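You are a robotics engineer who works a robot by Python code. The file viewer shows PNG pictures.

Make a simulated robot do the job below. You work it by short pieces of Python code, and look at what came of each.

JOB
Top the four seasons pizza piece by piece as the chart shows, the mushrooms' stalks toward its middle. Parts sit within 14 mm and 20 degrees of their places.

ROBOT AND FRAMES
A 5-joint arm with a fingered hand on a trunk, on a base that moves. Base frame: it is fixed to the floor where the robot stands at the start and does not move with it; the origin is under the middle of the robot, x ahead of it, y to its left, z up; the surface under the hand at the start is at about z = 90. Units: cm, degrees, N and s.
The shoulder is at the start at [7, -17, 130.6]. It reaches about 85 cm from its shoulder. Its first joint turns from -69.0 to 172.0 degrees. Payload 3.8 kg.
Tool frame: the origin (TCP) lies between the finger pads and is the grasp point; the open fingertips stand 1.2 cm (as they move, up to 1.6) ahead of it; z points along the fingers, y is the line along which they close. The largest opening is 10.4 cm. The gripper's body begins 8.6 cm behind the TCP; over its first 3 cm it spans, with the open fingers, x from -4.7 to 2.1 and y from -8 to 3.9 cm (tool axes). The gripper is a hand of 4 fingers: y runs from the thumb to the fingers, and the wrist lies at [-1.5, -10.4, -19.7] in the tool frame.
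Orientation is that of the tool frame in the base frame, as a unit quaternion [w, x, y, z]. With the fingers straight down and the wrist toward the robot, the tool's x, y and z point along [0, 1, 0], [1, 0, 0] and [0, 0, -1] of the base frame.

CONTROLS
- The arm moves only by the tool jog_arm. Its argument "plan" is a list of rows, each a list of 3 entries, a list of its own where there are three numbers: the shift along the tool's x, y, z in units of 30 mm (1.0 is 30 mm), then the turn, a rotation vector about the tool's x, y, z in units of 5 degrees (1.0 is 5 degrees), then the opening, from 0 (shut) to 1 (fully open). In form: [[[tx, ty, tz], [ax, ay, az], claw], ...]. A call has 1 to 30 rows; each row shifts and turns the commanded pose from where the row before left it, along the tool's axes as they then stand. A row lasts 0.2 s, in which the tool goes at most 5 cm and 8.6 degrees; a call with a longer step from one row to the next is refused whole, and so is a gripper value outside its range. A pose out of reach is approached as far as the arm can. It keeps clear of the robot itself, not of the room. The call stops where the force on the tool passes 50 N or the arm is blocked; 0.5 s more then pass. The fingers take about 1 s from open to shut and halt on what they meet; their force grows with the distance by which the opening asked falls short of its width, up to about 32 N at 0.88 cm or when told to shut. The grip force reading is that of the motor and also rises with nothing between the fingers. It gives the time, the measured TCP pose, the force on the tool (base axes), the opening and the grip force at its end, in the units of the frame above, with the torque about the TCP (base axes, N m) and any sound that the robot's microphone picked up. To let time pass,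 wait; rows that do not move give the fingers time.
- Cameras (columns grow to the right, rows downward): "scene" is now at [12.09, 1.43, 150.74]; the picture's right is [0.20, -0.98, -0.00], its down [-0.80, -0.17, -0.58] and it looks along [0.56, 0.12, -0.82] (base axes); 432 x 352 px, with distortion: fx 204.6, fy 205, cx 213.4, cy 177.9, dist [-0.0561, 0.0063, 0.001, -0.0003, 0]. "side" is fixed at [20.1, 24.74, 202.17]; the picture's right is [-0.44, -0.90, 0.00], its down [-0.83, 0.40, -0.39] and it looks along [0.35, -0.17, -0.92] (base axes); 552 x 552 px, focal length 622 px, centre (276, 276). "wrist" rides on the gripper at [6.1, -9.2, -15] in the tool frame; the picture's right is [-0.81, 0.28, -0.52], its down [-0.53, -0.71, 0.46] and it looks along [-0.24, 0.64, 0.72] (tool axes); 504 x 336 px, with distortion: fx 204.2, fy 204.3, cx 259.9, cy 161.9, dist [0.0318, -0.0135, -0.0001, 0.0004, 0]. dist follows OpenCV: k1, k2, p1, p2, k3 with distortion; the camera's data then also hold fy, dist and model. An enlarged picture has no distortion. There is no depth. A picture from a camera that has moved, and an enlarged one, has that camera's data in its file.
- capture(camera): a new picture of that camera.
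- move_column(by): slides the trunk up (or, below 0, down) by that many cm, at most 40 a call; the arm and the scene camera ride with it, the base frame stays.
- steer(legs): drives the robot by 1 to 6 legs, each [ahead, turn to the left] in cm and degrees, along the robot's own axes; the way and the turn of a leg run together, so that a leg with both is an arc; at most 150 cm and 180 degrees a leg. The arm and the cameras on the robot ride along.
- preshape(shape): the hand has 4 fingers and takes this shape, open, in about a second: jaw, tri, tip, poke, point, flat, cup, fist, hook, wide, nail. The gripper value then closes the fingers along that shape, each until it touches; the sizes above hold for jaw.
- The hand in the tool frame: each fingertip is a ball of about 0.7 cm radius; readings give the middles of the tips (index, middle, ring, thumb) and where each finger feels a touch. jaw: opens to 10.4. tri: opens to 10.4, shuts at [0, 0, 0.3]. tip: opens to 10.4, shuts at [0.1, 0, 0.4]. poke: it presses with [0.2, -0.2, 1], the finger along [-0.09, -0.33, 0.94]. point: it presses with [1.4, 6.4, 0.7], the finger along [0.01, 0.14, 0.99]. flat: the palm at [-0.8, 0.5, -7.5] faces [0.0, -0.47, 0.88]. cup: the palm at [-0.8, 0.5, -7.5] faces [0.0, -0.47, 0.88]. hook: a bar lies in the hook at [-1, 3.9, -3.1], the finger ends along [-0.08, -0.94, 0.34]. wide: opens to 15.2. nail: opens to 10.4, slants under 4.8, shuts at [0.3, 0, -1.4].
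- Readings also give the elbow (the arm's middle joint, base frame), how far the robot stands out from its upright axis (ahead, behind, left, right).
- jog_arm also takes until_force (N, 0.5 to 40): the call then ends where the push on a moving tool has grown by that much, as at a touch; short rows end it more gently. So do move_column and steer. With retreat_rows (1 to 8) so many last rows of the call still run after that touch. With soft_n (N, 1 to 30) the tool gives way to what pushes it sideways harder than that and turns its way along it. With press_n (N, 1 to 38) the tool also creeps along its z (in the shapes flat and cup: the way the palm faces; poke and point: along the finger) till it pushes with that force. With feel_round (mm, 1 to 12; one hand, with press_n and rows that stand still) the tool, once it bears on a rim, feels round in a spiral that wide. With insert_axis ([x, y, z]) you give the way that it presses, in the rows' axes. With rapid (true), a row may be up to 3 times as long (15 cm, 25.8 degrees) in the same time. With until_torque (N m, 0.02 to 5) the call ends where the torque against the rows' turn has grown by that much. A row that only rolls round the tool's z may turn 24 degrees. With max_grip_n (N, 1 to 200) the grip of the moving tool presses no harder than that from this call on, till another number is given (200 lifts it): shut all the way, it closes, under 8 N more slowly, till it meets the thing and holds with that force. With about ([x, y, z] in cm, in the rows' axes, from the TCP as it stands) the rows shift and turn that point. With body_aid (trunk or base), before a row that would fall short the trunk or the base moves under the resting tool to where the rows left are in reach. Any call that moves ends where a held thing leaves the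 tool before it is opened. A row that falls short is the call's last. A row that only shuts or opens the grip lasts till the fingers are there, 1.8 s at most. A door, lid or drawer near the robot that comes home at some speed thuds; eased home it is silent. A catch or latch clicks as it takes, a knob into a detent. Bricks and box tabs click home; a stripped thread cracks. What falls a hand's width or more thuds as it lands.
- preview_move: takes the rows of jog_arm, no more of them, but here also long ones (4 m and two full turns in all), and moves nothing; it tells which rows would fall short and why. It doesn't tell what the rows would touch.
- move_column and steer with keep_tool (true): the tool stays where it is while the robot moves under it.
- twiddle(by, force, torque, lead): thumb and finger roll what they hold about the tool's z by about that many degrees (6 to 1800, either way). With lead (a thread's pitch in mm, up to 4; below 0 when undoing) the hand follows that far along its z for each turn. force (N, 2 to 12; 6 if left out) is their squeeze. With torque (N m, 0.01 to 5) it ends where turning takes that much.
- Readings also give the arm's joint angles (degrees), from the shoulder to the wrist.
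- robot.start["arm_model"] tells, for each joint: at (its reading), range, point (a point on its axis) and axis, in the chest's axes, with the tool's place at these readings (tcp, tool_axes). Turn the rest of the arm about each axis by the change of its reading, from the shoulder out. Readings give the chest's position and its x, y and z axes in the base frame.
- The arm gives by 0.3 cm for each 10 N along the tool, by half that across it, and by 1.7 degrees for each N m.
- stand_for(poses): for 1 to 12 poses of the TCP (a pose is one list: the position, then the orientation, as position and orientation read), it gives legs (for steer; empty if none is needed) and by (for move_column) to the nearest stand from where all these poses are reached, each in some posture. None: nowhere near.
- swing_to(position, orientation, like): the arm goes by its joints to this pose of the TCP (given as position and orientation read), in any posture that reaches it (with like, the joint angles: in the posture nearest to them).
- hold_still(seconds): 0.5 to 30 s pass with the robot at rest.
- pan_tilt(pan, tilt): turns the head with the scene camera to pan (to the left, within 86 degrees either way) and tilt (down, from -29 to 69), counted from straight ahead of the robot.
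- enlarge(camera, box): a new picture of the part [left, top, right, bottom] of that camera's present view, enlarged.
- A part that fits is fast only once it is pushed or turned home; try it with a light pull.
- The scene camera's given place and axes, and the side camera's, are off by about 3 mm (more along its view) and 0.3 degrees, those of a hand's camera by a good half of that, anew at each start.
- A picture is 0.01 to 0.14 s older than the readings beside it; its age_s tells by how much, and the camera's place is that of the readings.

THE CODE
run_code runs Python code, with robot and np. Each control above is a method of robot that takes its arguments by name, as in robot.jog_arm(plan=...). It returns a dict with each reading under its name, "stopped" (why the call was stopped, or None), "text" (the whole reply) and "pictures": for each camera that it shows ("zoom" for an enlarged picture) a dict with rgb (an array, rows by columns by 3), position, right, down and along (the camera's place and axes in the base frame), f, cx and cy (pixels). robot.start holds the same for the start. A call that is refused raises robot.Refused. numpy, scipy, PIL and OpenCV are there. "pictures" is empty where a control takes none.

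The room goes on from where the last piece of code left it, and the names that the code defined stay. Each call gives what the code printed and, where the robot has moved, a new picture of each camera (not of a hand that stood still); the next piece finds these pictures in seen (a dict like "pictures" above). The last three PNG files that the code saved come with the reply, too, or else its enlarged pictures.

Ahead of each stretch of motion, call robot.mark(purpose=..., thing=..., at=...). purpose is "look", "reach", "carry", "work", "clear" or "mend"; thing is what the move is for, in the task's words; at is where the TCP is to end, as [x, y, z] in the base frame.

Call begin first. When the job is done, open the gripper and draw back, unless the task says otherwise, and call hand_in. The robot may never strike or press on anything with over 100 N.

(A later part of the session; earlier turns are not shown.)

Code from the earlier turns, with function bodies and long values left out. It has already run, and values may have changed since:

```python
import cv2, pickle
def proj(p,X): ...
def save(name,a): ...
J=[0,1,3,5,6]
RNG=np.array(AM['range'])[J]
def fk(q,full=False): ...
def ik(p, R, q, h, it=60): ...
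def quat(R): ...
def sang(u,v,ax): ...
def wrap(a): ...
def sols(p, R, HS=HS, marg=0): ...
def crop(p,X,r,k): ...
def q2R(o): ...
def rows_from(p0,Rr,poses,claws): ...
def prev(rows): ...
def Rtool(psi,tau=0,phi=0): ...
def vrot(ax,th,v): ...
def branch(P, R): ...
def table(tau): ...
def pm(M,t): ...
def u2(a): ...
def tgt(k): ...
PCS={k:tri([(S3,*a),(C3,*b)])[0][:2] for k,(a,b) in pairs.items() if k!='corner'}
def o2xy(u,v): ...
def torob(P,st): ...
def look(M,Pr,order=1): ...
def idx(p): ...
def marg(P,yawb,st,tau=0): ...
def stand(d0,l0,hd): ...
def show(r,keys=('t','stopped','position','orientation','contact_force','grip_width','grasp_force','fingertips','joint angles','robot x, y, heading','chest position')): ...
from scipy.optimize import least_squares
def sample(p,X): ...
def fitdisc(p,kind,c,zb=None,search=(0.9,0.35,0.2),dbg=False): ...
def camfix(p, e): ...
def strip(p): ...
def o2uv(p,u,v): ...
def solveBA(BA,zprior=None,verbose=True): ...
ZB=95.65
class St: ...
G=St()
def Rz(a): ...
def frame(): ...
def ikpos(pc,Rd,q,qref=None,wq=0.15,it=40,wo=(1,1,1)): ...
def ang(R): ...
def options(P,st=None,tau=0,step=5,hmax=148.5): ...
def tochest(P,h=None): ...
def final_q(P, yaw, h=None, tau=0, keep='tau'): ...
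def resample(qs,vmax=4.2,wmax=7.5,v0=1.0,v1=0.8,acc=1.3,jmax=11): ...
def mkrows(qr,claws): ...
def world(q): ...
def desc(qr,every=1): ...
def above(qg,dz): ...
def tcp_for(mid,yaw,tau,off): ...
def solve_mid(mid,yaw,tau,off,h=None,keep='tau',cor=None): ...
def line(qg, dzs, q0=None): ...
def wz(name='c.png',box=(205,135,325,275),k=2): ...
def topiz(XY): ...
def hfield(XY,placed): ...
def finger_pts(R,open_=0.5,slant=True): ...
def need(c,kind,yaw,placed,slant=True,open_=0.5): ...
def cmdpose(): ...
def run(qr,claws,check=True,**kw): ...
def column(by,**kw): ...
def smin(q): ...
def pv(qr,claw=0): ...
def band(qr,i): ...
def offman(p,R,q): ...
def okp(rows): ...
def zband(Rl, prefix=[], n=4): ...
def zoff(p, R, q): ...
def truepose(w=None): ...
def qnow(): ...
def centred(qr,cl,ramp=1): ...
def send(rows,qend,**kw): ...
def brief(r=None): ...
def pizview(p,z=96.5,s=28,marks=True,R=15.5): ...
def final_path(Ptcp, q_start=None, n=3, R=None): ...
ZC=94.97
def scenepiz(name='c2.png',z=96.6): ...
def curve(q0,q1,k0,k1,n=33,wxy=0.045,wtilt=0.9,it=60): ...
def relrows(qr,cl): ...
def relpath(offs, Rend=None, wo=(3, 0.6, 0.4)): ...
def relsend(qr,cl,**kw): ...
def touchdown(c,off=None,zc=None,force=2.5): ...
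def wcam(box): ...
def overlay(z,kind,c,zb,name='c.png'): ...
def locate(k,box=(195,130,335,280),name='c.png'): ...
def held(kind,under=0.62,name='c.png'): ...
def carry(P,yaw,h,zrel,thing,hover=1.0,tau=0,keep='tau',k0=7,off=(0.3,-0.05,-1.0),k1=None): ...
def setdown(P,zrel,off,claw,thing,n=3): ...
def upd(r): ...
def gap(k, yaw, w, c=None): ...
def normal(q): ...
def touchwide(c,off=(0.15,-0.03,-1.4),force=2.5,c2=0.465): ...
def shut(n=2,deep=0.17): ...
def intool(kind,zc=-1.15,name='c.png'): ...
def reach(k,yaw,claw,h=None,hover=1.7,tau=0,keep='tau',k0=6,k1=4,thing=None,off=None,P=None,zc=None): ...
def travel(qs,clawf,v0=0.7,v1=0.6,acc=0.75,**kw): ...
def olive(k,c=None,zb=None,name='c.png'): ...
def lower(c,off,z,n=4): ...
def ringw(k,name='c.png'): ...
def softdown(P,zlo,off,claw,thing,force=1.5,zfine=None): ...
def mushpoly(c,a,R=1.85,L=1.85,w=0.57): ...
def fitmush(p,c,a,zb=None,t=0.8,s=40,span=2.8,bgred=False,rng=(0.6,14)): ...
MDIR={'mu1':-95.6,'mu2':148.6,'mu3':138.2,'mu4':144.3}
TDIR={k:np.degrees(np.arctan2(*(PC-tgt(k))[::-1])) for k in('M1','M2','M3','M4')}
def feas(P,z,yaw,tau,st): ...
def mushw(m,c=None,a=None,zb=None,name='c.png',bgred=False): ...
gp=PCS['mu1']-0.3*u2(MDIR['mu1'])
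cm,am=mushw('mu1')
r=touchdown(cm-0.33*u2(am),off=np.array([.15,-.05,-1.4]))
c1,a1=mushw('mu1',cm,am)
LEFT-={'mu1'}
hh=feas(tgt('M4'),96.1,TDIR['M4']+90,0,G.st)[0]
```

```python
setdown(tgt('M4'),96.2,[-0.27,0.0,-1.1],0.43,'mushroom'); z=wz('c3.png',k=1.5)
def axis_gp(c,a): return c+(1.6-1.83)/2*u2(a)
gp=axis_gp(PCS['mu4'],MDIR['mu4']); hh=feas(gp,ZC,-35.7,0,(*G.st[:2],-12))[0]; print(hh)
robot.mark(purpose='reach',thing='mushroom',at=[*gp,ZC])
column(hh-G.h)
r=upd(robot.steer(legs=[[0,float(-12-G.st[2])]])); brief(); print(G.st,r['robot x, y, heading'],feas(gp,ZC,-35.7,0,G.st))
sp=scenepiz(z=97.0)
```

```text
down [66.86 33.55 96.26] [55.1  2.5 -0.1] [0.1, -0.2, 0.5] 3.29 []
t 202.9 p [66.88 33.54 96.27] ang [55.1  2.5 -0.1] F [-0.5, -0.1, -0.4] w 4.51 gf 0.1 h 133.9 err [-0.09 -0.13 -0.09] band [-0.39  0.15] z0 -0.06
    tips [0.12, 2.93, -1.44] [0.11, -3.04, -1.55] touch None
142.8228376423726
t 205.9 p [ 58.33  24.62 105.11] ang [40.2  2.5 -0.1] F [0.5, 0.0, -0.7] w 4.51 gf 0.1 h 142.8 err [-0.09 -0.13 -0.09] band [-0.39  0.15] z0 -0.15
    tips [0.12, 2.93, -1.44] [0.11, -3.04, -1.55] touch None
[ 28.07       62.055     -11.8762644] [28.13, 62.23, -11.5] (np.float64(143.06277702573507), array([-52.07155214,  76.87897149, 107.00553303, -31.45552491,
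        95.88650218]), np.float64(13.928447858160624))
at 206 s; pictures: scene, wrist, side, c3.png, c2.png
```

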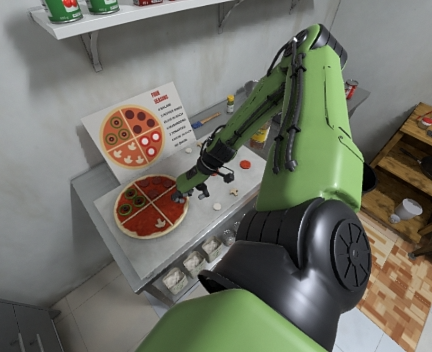

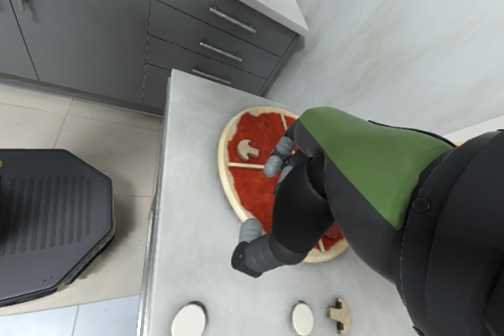

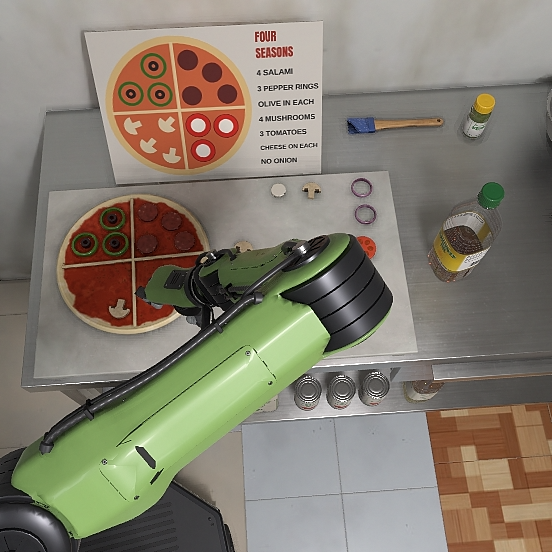

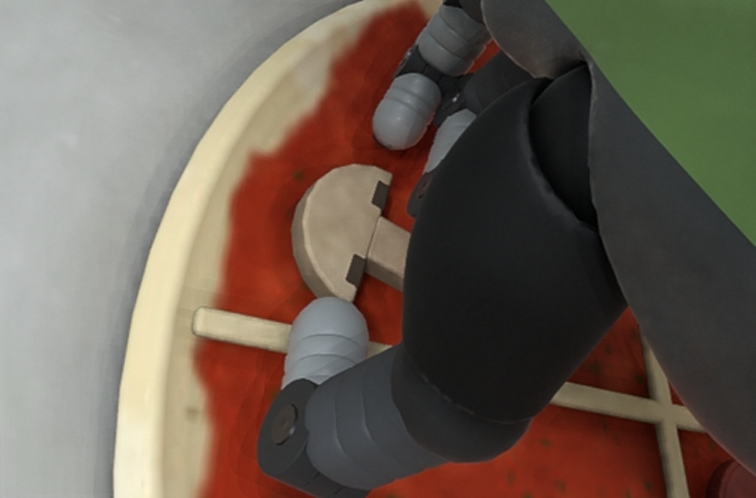

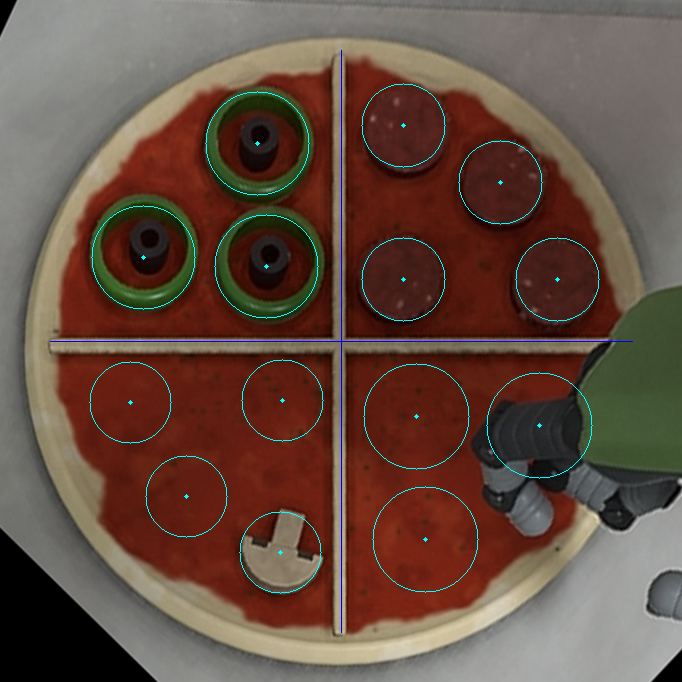

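```python
G.prior=np.array([27.97,61.86])
def upd(r):
    G.r=r; G.q=np.array(r['joint angles'])[J]
    G.pcam,G.R=truepose(); G.p=(G.pcam+np.array(r['position']))/2
    if G.log and np.abs(np.array(G.log[-1]['robot x, y, heading'])-r['robot x, y, heading']).max()>0.6: G.i0=len(G.log); G.prior=G.st[:2].copy()
    if G.log and abs(G.log[-1]['trunk travel left (down, up)'][1]-r['trunk travel left (down, up)'][1])>0.6: G.j0=len(G.log)
    G.log.append({k:v for k,v in r.items() if k not in('pictures','text')}); G.log[-1]['true']=(G.pcam,G.R)
    Ls=G.log[G.i0:]
    xy=np.mean([L['chest position'][:2] for L in Ls]+[G.prior],0)
    hd=np.mean([np.degrees(np.arctan2(L['chest axes'][0][1],L['chest axes'][0][0])) for L in Ls[-4:]])
    G.st=np.r_[xy,hd]; G.h=np.mean([[148.7-L['trunk travel left (down, up)'][1],L['chest position'][2]] for L in G.log[G.j0:]])
    G.z0,G.qs=zoff(G.p,G.R,G.q); return r
def final_q(P,yaw,h=None,tau=0,keep='tau'):
    pc=tochest(P,h); psi=yaw-G.st[2]; q=None
    for dpsi,dt in ((0,0),(0,4),(0,-4),(4,0),(-4,0),(8,0),(-8,0)):
        s=[x for x in sols([pc[0],pc[1],0],Rtool(psi+dpsi+.01,tau+dt),np.arange(8,58,.5)) if x[0][1]>55]
        if s: q=min(s,key=lambda x:abs(x[1]+pc[2]))[0]; break
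    assert q is not None
    wy,wt={'tau':(0.02,0.3),'yaw':(0.3,0.02),'both':(.1,.1),'fix':(.6,.25)}[keep]
    def res(q):
        pp,RR=fk(q); y=RR[:,1]; a=np.degrees(np.arctan2(y[1],y[0])); t=np.degrees(np.arctan2(RR[2,0],-RR[2,2]))
        return np.r_[10*(pp-pc),np.degrees(np.arcsin(y[2]))*1.0,wy*wrap(a-psi),wt*(t-tau)]
    return least_squares(res,np.clip(q,RNG[:,0]+3.1,RNG[:,1]-3.1),bounds=(RNG[:,0]+3,RNG[:,1]-3)).x
upd(G.r); print(G.st)
reach('mu4',-35.7,0.43,thing='mushroom',off=[.15,-.05,-1.4],P=gp,keep='fix',k0=0,k1=3)
cm,am=mushw('mu4')
```

```text
[ 27.99666667  61.87333333 -11.8762644 ]
goal mu4 [-52.  78. 108. -33.  96.] [-35.7  -1.1   0. ]
   path {'tilt': 12.8, 'len': 21.0, 'D': 18.4, 'dmax': 45.2, 'zmax': 105.1}
t 209.3 p [48.57  8.87 96.68] ang [-37.9  -6.1   0.2] F [0.1, -0.1, 0.1] w 4.51 gf 0.0 h 142.8 err [-0.07 -0.08 -0.01] band [-0.27  0.27] z0 -0.04
    tips [0.12, 2.93, -1.44] [0.11, -3.04, -1.55] touch None
mush [0.07 0.09] 145.3 cost 6.94 in tool [ 0.51 -0.18  0.98] rel -176.8
at 209 s; pictures: scene, wrist, side, c.png
```

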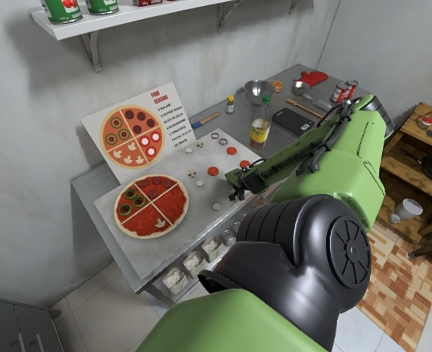

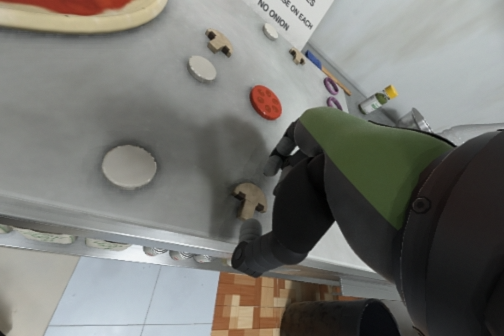

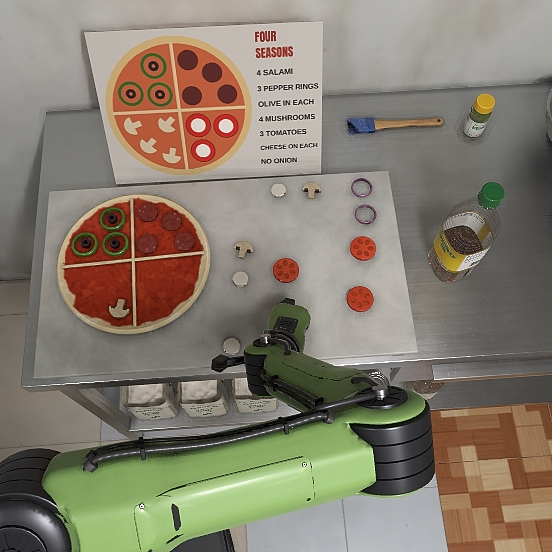

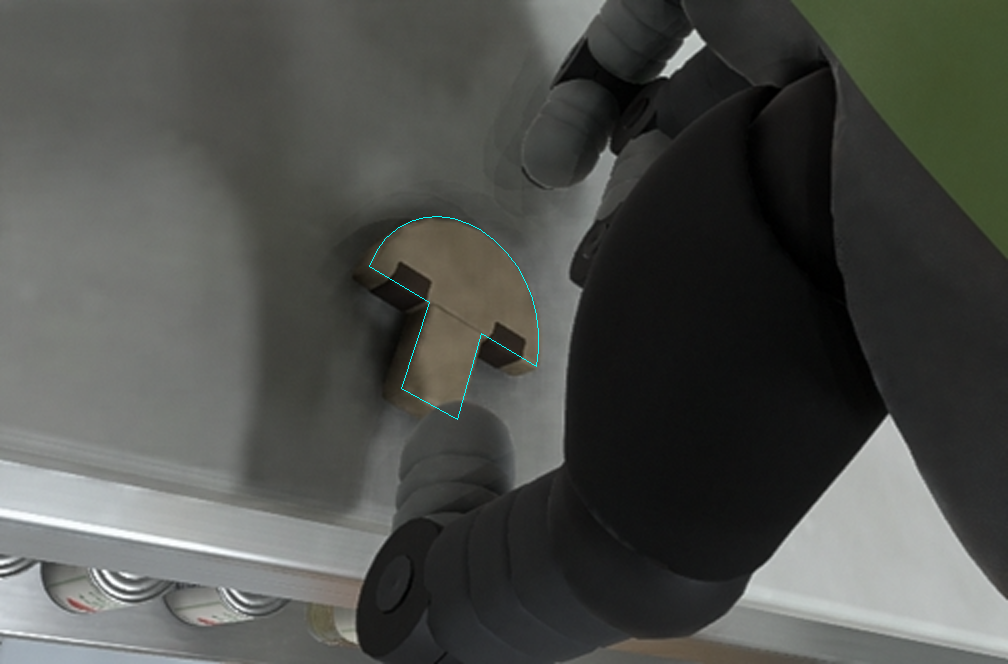

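```python
r=touchdown(axis_gp(cm,am),off=np.array([.15,-.05,-1.4]))
assert r['stopped'] and G.p[2]<ZC+.25
shut(2); c1,a1=mushw('mu4',cm,am)
for hd in (6,7,8,9,10):
    st=(*G.st[:2],hd)
    print(hd,[(None if f_ is None else (round(f_[0],1),round(f_[2],1))) for f_ in (feas(tgt('M2'),96.1,115.4,0,st),feas(tgt('M2'),96.1,112,0,st),feas(PCS['mu2'],95,-31.4,5,st),feas(tgt('M3'),96.1,115.4,3,st),feas(PCS['mu3'],95,-41.8,8,st),feas(tgt('M1'),96.1,86.5,6,st))])
```

```text
touch at [48.86  9.08 94.94] piece in tool [ 0.06 -0.16 -1.01] [-34.7  -0.5  -0.2] [0.5, -0.2, 1.5] [[0.51, 2.64, -0.55], None, None, None] stopped in row 9: th []
t 212.4 p [48.9   9.19 94.87] ang [-34.2   0.1  -0.2] F [0.6, -1.7, 6.7] w 3.45 gf 0.9 h 142.8 err [0.15 0.02 0.48] band [-0.27  0.27] z0 -0.09
    tips [0.15, 2.35, -1.42] [0.09, -2.51, -1.48] touch [[0.56, 1.8, -0.76], None, None, [-0.05, -2.0, -1.21]]
mush [ 0.03 -0.13] 144.0 cost 6.58 in tool [-0.13 -0.16 -0.78] rel 178.2
6 [(np.float64(128.0), np.float64(6.6)), (np.float64(127.7), np.float64(7.9)), (np.float64(126.6), np.float64(4.9)), (np.float64(126.7), np.float64(7.2)), (np.float64(140.6), np.float64(6.6)), (np.float64(112.3), np.float64(9.9))]
7 [(np.float64(129.2), np.float64(5.2)), (np.float64(128.9), np.float64(6.4)), (np.float64(127.0), np.float64(4.9)), (np.float64(128.2), np.float64(8.6)), (np.float64(141.1), np.float64(7.1)), (np.float64(117.3), np.float64(12.5))]
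8 [(np.float64(130.3), np.float64(3.9)), (np.float64(130.0), np.float64(5.1)), (np.float64(127.4), np.float64(5.0)), (np.float64(129.6), np.float64(7.4)), (np.float64(141.6), np.float64(7.7)), (np.float64(120.3), np.float64(14.4))]
9 [(np.float64(131.2), np.float64(2.7)), (np.float64(131.0), np.float64(4.0)), (np.float64(127.7), np.float64(5.2)), (np.float64(130.8), np.float64(5.8)), (np.float64(142.2), np.float64(8.3)), (np.float64(122.5), np.float64(16.2))]
10 [None, (np.float64(132.0), np.float64(2.9)), (np.float64(128.1), np.float64(5.3)), (np.float64(131.9), np.float64(4.4)), (np.float64(142.7), np.float64(8.9)), (np.float64(124.3), np.float64(17.8))]
at 212 s; pictures: scene, wrist, side, c.png
```

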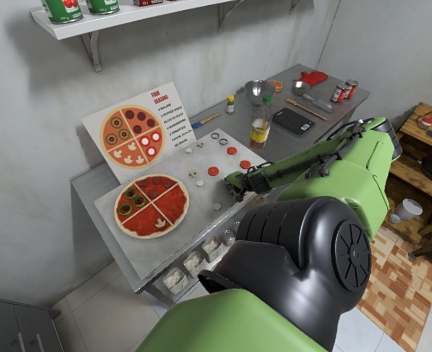

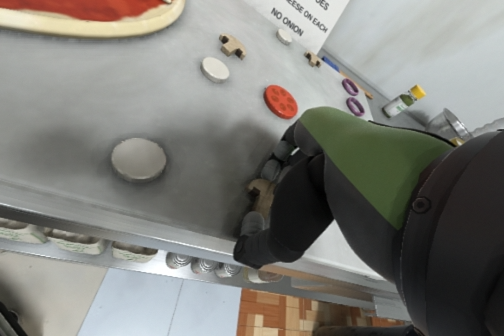

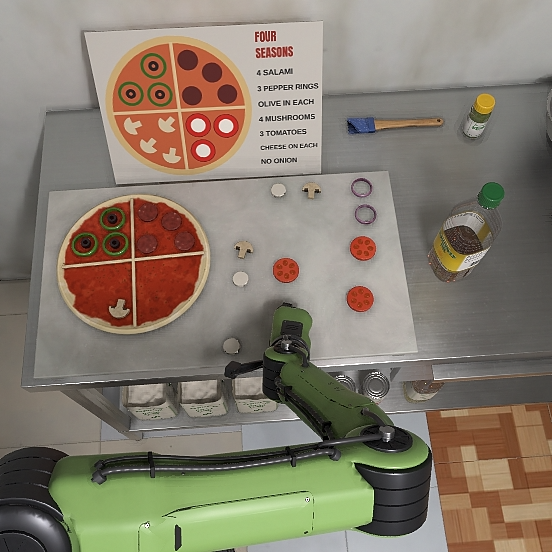

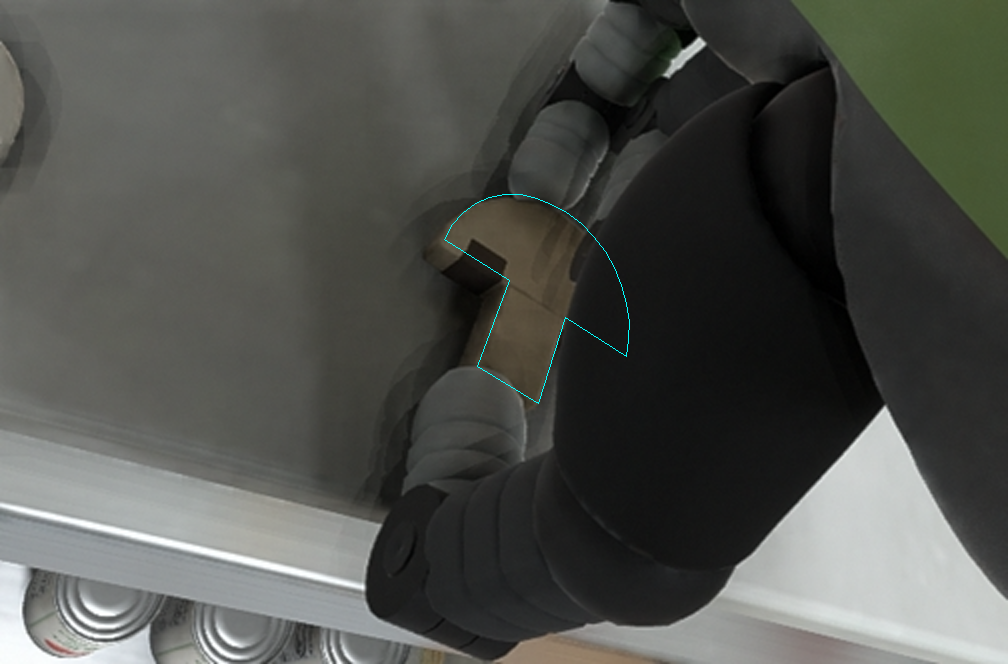

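```python
robot.mark(purpose='carry',thing='mushroom',at=[*tgt('M2'),96.15])
r=relsend(relpath([np.array([0,0,z_]) for z_ in (.12,.2,.3,.7,1.3)]),0); brief(); c2,a2=mushw('mu4',c1,a1,zb=G.p[2]+0.72)
```

```text
t 213.9 p [48.9   9.24 95.94] ang [-37.7  -2.9  -0. ] F [0.2, 0.4, -0.2] w 3.04 gf 2.0 h 142.8 err [ 0.    0.05 -0.14] band [-0.27  0.27] z0 0.11
    tips [0.26, 2.27, -1.33] [0.22, -2.39, -1.49] touch [[0.18, 1.59, -1.42], None, None, [0.11, -1.83, -1.47]]
mush [-0.01  0.23] 140.9 cost 7.62 in tool [-0.04 -0.27 -0.72] rel 178.6
at 214 s; pictures: scene, wrist, side, c.png
```

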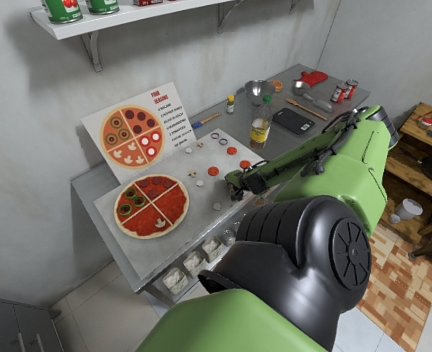

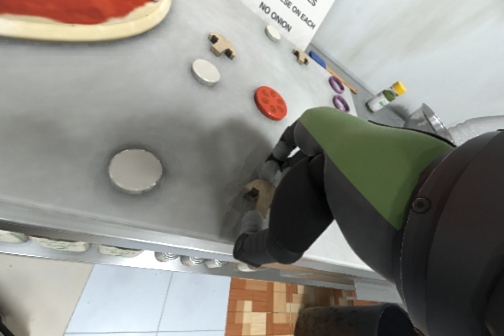

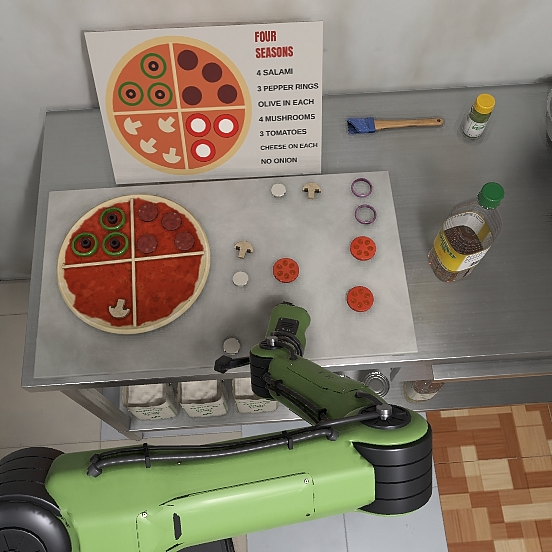

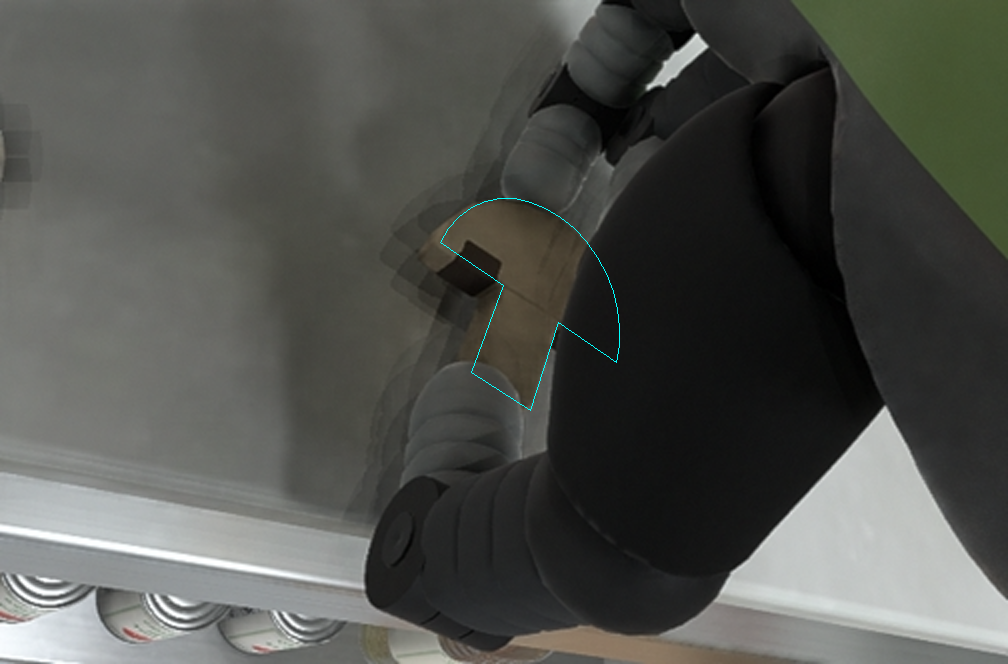

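```python
def at_stand(hd,fn):
    old=G.st.copy(); G.st=np.r_[old[:2],hd]
    try: return fn()
    finally: G.st=old
MOFF=np.array([-0.02,-0.22,-1.1]); yawp=TDIR['M2']+180-0.5
h2=feas(tgt('M2'),96.15,yawp,0,(*G.st[:2],8))[0]
qg=at_stand(8,lambda:solve_mid([*tgt('M2'),96.15+1.1],yawp,0,MOFF,h=h2,keep='fix')); qh=above(qg,1.5); print(h2,qg.round(1),qh.round(1),at_stand(8,lambda:(ang(world(qg)[1]),ang(world(qh)[1]))))
qs=curve(qnow(),qh,5,0); qr=resample(qs,v0=.7,v1=.6,acc=.75,vmax=3.3,jmax=7.5,wmax=7.5); print(len(qr)); desc(qr,2)
```

```text
130.25738482497968 [-61.9 132.8  84.   57.7  35.5] [-60.4 132.1  83.   61.5  36.3] (array([114.8,   0.3,  -0. ]), array([114.5,   0.5,  -2.3]))
   path {'tilt': 17.1, 'len': 24.1, 'D': 14.3, 'dmax': 50.8, 'zmax': 110.2}
23
[48.9  9.2 96.3] [-37.1  -4.3  -0.2] [-54.  82. 112. -40. 100.]
[49.4  9.5 98.1] [-33.2 -11.3  -0.8] [-55.  85. 117. -48.  96.]
[ 52.3  11.2 100.8] [-20.8 -17.1  -0.3] [-55.  93. 121. -50.  90.]
[ 56.7  13.3 102.4] [ -6.  -15.1   0.3] [-53.  99. 120. -38.  86.]
[ 59.7  15.  103.6] [  8.2 -12.2   0.8] [-52. 105. 116. -24.  81.]
[ 61.4  16.2 104.6] [21.6 -9.5  1.5] [-51. 109. 111.  -9.  77.]
[ 62.   16.9 105.6] [35.2 -6.9  2.2] [-51. 113. 106.   6.  71.]
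[ 61.8  17.3 106.6] [49.6 -4.2  2.5] [-53. 117. 101.  21.  64.]
[ 61.2  17.5 107.7] [64.5 -1.9  2.1] [-55. 122.  95.  36.  56.]
[ 60.7  17.5 108.8] [79.3 -0.3  0.6] [-57. 127.  89.  49.  47.]
[ 60.5  17.6 109.8] [90.4  0.4 -1.3] [-59. 131.  85.  58.  39.]
[ 60.5  17.6 110.2] [94.7  0.5 -2.3] [-60. 132.  83.  62.  36.]
[ 60.5  17.6 110.2] [94.7  0.5 -2.3] [-60. 132.  83.  62.  36.]
at 214 s; pictures: none, as the robot has not moved
```

```python
LEFT-={'mu4'}
r=travel(qs,0); brief(); assert not G.short and not r['stopped'] and G.r['grip_width']>2.7
r=upd(robot.steer(legs=[[0,float(8-G.st[2])]])); brief(); print(G.st); assert not r['stopped']
h2=feas(tgt('M2'),96.15,yawp,0,G.st)[0]; print(h2, G.p[2]+h2-G.h, (G.p+G.R@MOFF)[:2]-tgt('M2'))
column(max(h2-G.h,97.4-G.p[2])); brief()
c3,a3=mushw('mu4',(G.p+G.R@MOFF)[:2],ang(G.R)[0]+180,zb=G.p[2]+0.72,bgred=True)
```

```text
fell short: row 6 (row 6: the arm can't take that pose from this posture; short by 1.7 cm and 5.0 degrees)
t 220.1 p [ 60.51  17.65 110.33] ang [94.5  0.7 -2.1] F [-0.1, -0.1, -0.2] w 3.04 gf 2.4 h 142.8 err [0.07 0.   0.12] band [0.06 0.36] z0 -0.06
    tips [0.26, 2.27, -1.33] [0.22, -2.39, -1.49] touch [[0.21, 1.6, -1.44], None, None, [0.21, -1.82, -1.43]]
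t 222.0 p [ 73.92  31.85 110.33] ang [115.2   0.7  -2.1] F [-0.1, 0.3, -0.7] w 3.04 gf 1.9 h 142.8 err [0.07 0.   0.12] band [0.06 0.36] z0 -0.12
    tips [0.26, 2.27, -1.33] [0.22, -2.39, -1.49] touch [[0.19, 1.57, -1.47], None, None, [0.21, -1.79, -1.46]]
[27.99777778 61.895       8.58629382]
130.90288831063341 98.39149882053297 [0.40117207 0.51304112]
t 223.9 p [74.01 31.79 98.48] ang [115.4   0.5  -2.1] F [0.0, -0.1, -0.1] w 3.04 gf 1.7 h 131.1 err [0.07 0.   0.12] band [0.06 0.36] z0 0.05
    tips [0.26, 2.27, -1.33] [0.22, -2.39, -1.49] touch [[0.2, 1.58, -1.38], None, None, [0.15, -1.85, -1.48]]
mush [0.06 0.01] 292.5 cost 23.3 in tool [-0.08 -0.25 -0.73] rel 177.1
at 224 s; pictures: scene, wrist, side, c.png
```

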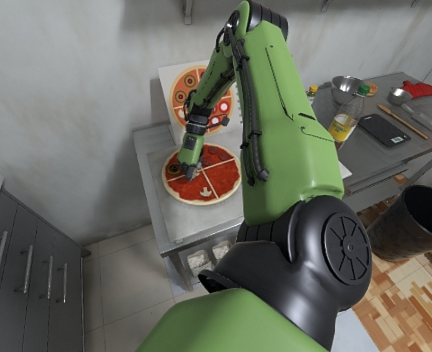

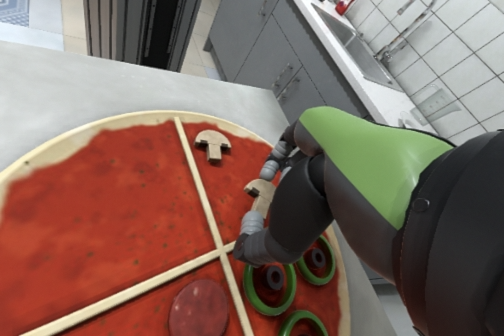

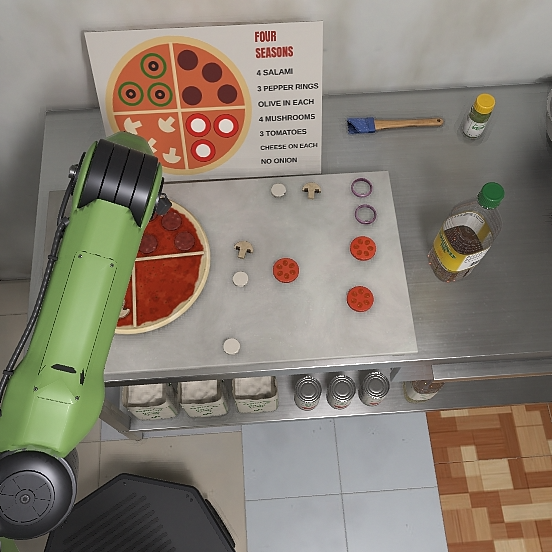

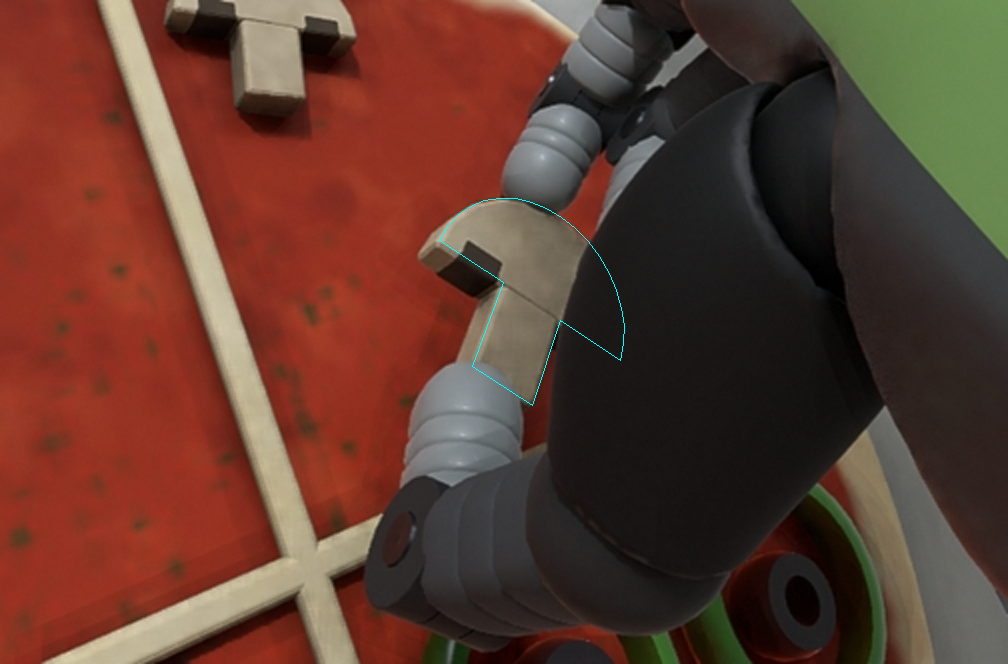

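```python
MOFF=np.array([-0.06,-0.22,-1.1])
G.qg=solve_mid([*tgt('M2'),96.15+1.1],115.5,0,MOFF,keep='fix'); print(G.qg.round(1),ang(world(G.qg)[1]))
setdown(tgt('M2'),96.15,MOFF,0.40,'mushroom',n=5); z=wz('c3.png',k=1.5)
print(feas(axis_gp(PCS['mu2'],MDIR['mu2']),ZC,-31.4,5,G.st),feas(axis_gp(PCS['mu2'],MDIR['mu2']),ZC,-31.4,7,G.st))
for t_ in (0,3,5): print(t_,feas(tgt('M3'),96.0,115.4,t_,G.st))
```

```text
[-62.8 132.   83.8  57.   34. ] [115.5  -0.2   0. ]
down [73.53 31.4  96.09] [115.   0.  -0.] [-0.3, -0.2, -0.3] 3.04 []
t 226.2 p [73.53 31.4  96.1 ] ang [115.   0.   0.] F [0.6, 0.6, 0.8] w 4.05 gf 0.1 h 131.1 err [ 0.02  0.12 -0.11] band [0.06 0.36] z0 0.21
    tips [0.2, 2.81, -1.25] [0.11, -2.92, -1.46] touch None
(np.float64(127.28764737029243), array([-60.97633523,  99.59909015,  42.44718832,  27.79212469,
       136.12216067]), np.float64(5.0236647734496955)) (np.float64(126.45930989405377), array([-59.52817831,  98.99443108,  40.97258017,  30.60641844,
       136.28742112]), np.float64(6.471821693824609))
0 (np.float64(130.58115735329318), array([-58.91351657, 134.26552414,  96.86947337,  46.69572848,
        37.90349872]), np.float64(7.086483430559454))
3 (np.float64(130.2114919254926), array([-59.56925813, 136.22331234,  95.37393271,  49.23984052,
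        40.48338239]), np.float64(6.430741869648273))
5 (np.float64(129.94402225901507), array([-60.01149404, 137.47594432,  94.33675729,  51.00906437,
        42.15809755]), np.float64(5.988505963892436))
at 226 s; pictures: scene, wrist, side, c3.png
```

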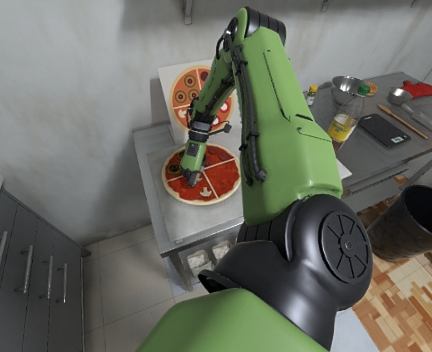

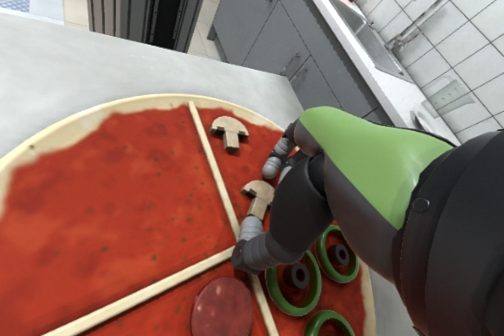

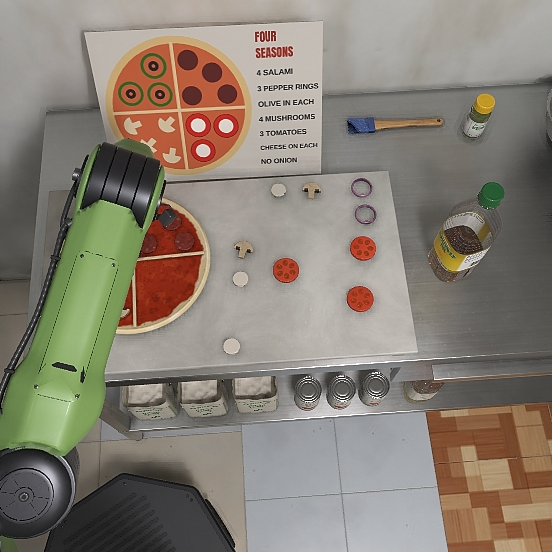

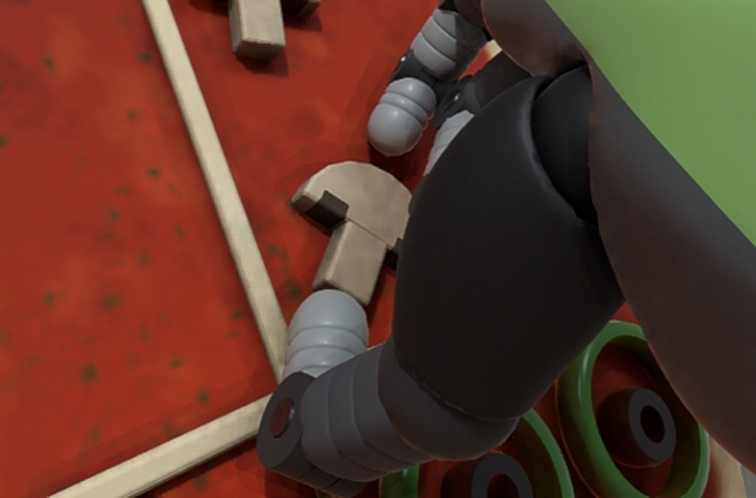

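```python
gp=axis_gp(PCS['mu2'],MDIR['mu2']); hh=feas(gp,ZC,-31.4,5,G.st)[0]
qg=solve_mid([*gp,ZC+1.4],-31.4,5,np.array([.2,-.05,-1.4]),h=hh,keep='fix'); qh=above(qg,1.7); print(qg.round(1),qh.round(1),ang(world(qg)[1]))
qs=curve(qnow(),qh,8,2); qr=resample(qs,v0=.7,v1=.6,acc=.75,vmax=3.3,jmax=7.5,wmax=7.5); print(len(qr)); desc(qr,1)
```

```text
[-61.3  99.8  42.4  27.6 136.2] [-60.7 100.1  38.6  34.  136.4] [-31.4   4.6  -0. ]
   path {'tilt': 7.3, 'len': 43.4, 'D': 40.8, 'dmax': 72.1, 'zmax': 102.2}
24
[73.5 31.3 96.9] [113.8   0.5  -0.8] [-62. 131.  84.  58.  36.]
[73.6 30.8 97.9] [111.1   1.5  -2.2] [-61. 130.  82.  61.  39.]
[73.8 29.7 98.9] [106.5   2.6  -3.4] [-59. 128.  80.  63.  42.]
[74.3 27.7 99.9] [100.1   3.4  -3.9] [-58. 125.  77.  66.  47.]
[ 75.   25.3 100.6] [92.9  4.  -3.8] [-57. 122.  73.  67.  51.]
[ 75.5  22.7 101.1] [85.7  4.5 -3.4] [-56. 119.  70.  68.  56.]
[ 75.8  20.1 101.4] [78.4  5.  -2.9] [-55. 116.  66.  68.  60.]
[ 76.   17.6 101.7] [71.2  5.4 -2.3] [-55. 114.  62.  68.  64.]
[ 76.1  15.2 101.9] [64.1  5.8 -1.5] [-54. 112.  59.  68.  69.]
[ 76.1  12.8 102. ] [56.9  6.  -0.7] [-54. 110.  56.  67.  73.]
[ 76.1  10.4 102.1] [49.7  6.2  0.1] [-54. 108.  53.  66.  78.]
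[ 76.    8.2 102.2] [42.5  6.3  0.9] [-54. 107.  50.  64.  83.]
[ 75.8   6.  102.2] [35.3  6.3  1.7] [-54. 105.  48.  63.  87.]
[ 75.6   4.  102.1] [28.2  6.2  2.4] [-54. 104.  46.  61.  92.]
[ 75.4   2.  102.1] [21.   6.2  2.9] [-54. 103.  44.  58.  97.]
[7.51e+01 1.00e-01 1.02e+02] [13.7  6.1  3.4] [-55. 103.  42.  56. 102.]
[ 74.8  -1.7 101.9] [6.5 6.1 3.7] [-56. 102.  40.  53. 107.]
[ 74.6  -3.4 101.8] [-0.7  6.2  3.8] [-56. 101.  39.  51. 113.]
[ 74.4  -4.9 101.6] [-7.9  6.3  3.7] [-57. 101.  38.  48. 118.]
[ 74.2  -6.4 101.4] [-15.1   6.4   3.3] [-58. 101.  38.  44. 124.]
[ 74.2  -7.7 101.2] [-21.3   6.4   2.7] [-59. 100.  38.  40. 129.]
[ 74.2  -8.6 100.9] [-25.8   6.4   1.9] [-60. 100.  38.  37. 133.]
[ 74.2  -9.2 100.6] [-28.8   6.4   1.4] [-60. 100.  38.  35. 135.]
[ 74.1  -9.4 100.4] [-30.1   6.5   1.2] [-61. 100.  39.  34. 136.]
[ 74.1  -9.4 100.4] [-30.1   6.5   1.2] [-61. 100.  39.  34. 136.]
at 226 s; pictures: none, as the robot has not moved
```

```python
reach('mu2',-31.4,0.43,h=hh,tau=5,thing='mushroom',off=[.18,-.05,-1.4],P=gp,keep='fix',k0=8,k1=5)
cm,am=mushw('mu2'); sp=scenepiz(z=97.0)
```

```text
goal mu2 [-61. 100.  42.  28. 136.] [-31.4   4.6  -0. ]
   path {'tilt': 7.3, 'len': 43.3, 'D': 40.8, 'dmax': 72.1, 'zmax': 102.2}
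t 233.0 p [73.74 -9.62 96.68] ang [-30.3   6.6   0.9] F [-0.8, 0.2, -0.1] w 4.08 gf 0.1 h 127.6 err [-0.37 -0.29 -0.35] band [-0.75  0.09] z0 0.16
    tips [0.2, 2.81, -1.25] [0.11, -2.92, -1.46] touch None
mush [0.02 0.06] 149.2 cost 6.69 in tool [0.43 0.04 1.09] rel 179.5
at 233 s; pictures: scene, wrist, side, c.png, c2.png
```

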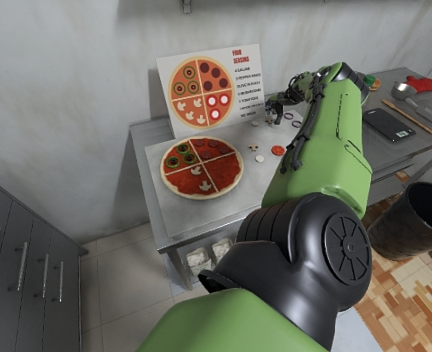

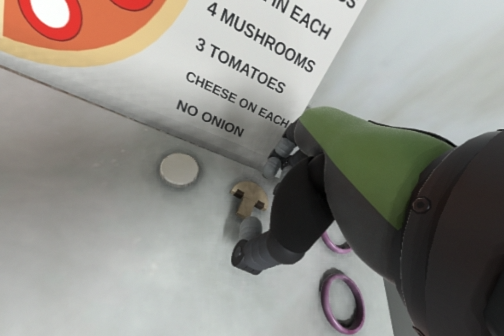

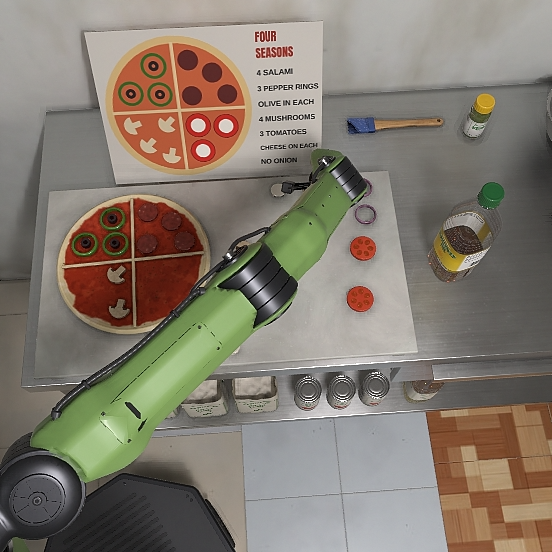

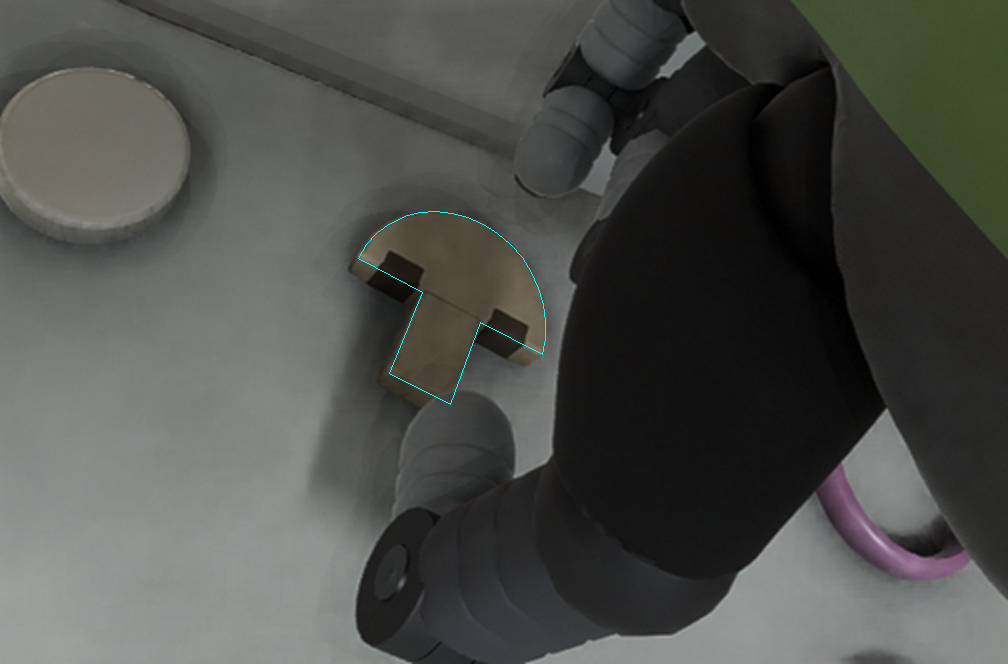

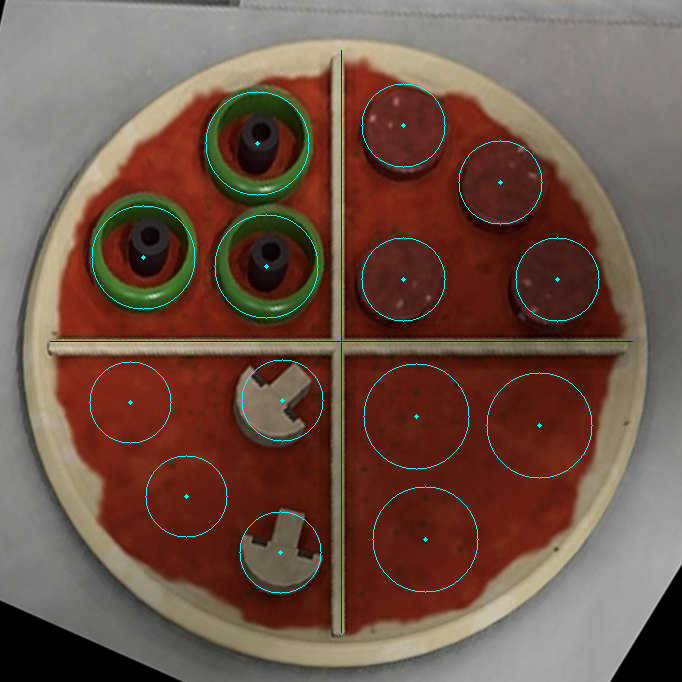

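```python
r=touchdown(axis_gp(cm,am),off=np.array([.2,-.05,-1.2]))
assert r['stopped'] and G.p[2]<ZC+.3
shut(2,deep=0.11); c1,a1=mushw('mu2',cm,am)
assert 2.8<G.r['grip_width']<3.6
LEFT-={'mu2'}; tau_p=ang(G.R)[1]
hh=feas(tgt('M3'),95.95,TDIR['M3']+180,tau_p-1,G.st)[0]; print(hh)
robot.mark(purpose='carry',thing='mushroom',at=[*tgt('M3'),95.95])
if G.r['grasp_force']>1.4:
    column(hh-G.h); brief(); c2,a2=mushw('mu2',c1,a1,zb=G.p[2]+0.70,name='c2.png')
```

```text
touch at [74.07 -9.36 94.94] piece in tool [ 0.24 -0.02 -1.  ] [-32.1   4.4   0.2] [-0.8, 0.1, 0.1] [[0.55, 2.49, -0.55], None, None, None] stopped in row 9: th []
t 236.2 p [74.12 -9.42 94.92] ang [-32.1   4.   -0.1] F [1.3, -1.4, 4.9] w 3.26 gf 2.1 h 127.6 err [-0.07 -0.04  0.29] band [-0.75  0.09] z0 0.04
    tips [0.17, 2.18, -1.3] [0.22, -2.55, -1.5] touch [[0.47, 1.77, -0.88], None, None, [0.22, -1.97, -1.31]]
mush [-0.07  0.03] 146.2 cost 6.37 in tool [ 0.22 -0.28 -0.71] rel 178.3
130.17235098676397
t 237.3 p [74.09 -9.41 97.23] ang [-32.2   4.2   0.2] F [0.4, 0.1, -0.8] w 3.22 gf 2.0 h 130.1 err [-0.07 -0.04  0.29] band [-0.75  0.09] z0 0.32
    tips [0.26, 2.13, -1.4] [0.22, -2.55, -1.5] touch [[0.07, 1.67, -1.42], None, None, [0.21, -1.91, -1.47]]
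mush [ 0.   -0.09] 148.4 cost 6.73 in tool [ 0.15 -0.21 -0.69] rel -179.4
at 237 s; pictures: scene, wrist, side, c.png, c2.png
```

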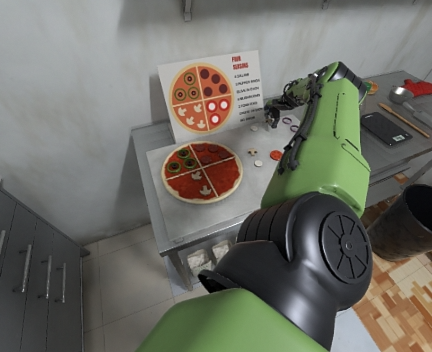

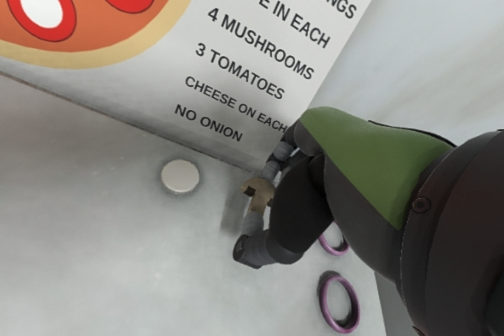

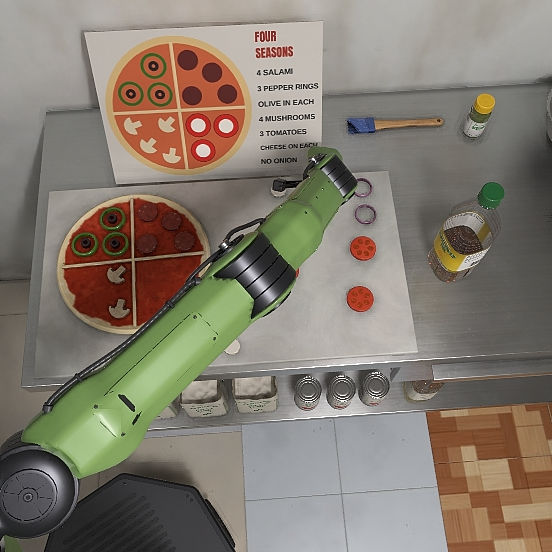

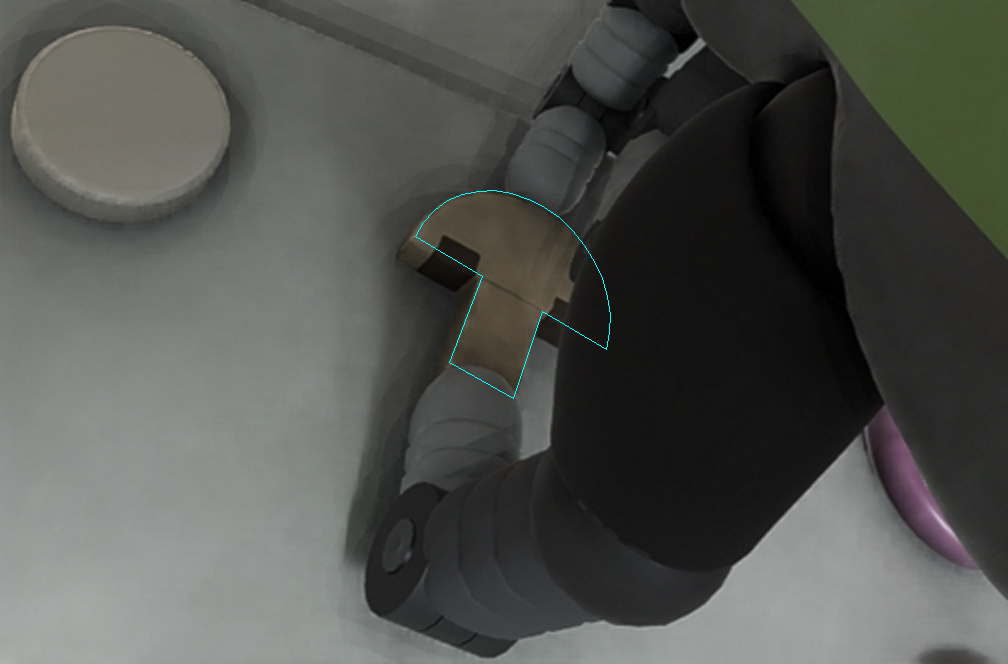

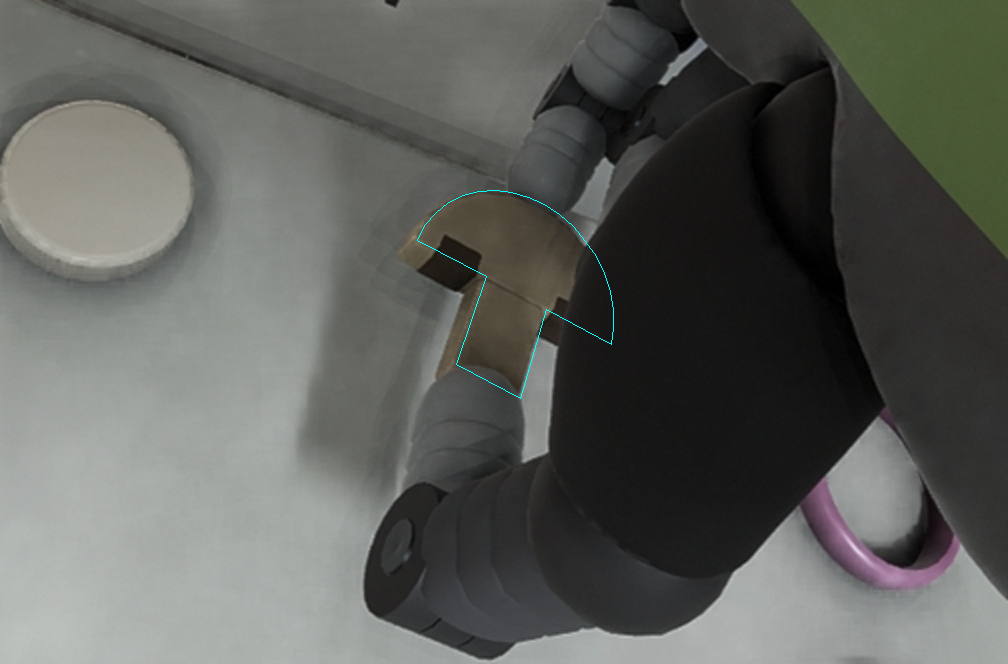

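```python
MOFF=np.array([0.17,-0.15,-1.1])
carry(tgt('M3'),TDIR['M3']+180,None,96.15,'mushroom',off=MOFF,tau=3,k0=4,k1=5,hover=1.3,keep='fix')
c3,a3=mushw('mu2',(G.p+G.R@MOFF)[:2],ang(G.R)[0]+180,zb=G.p[2]+0.7,bgred=True)
```

```text
goal [-59. 136.  96.  49.  41.] [115.4   2.9   0. ]
   path {'tilt': 8.6, 'len': 48.6, 'D': 46.4, 'dmax': 72.1, 'zmax': 100.9}
t 242.6 p [70.99 36.95 97.37] ang [115.1   3.5  -2.1] F [0.6, 0.0, 0.2] w 3.22 gf 2.0 h 130.2 err [-0.06  0.08 -0.09] band [-0.57  0.27] z0 0.09
    tips [0.26, 2.13, -1.4] [0.22, -2.55, -1.5] touch [[0.15, 1.79, -1.4], None, None, [0.2, -1.89, -1.45]]
mush [-0.04  0.03] 296.2 cost 33.2 in tool [ 0.17 -0.12 -0.7 ] rel -178.9
at 243 s; pictures: scene, wrist, side, c.png
```

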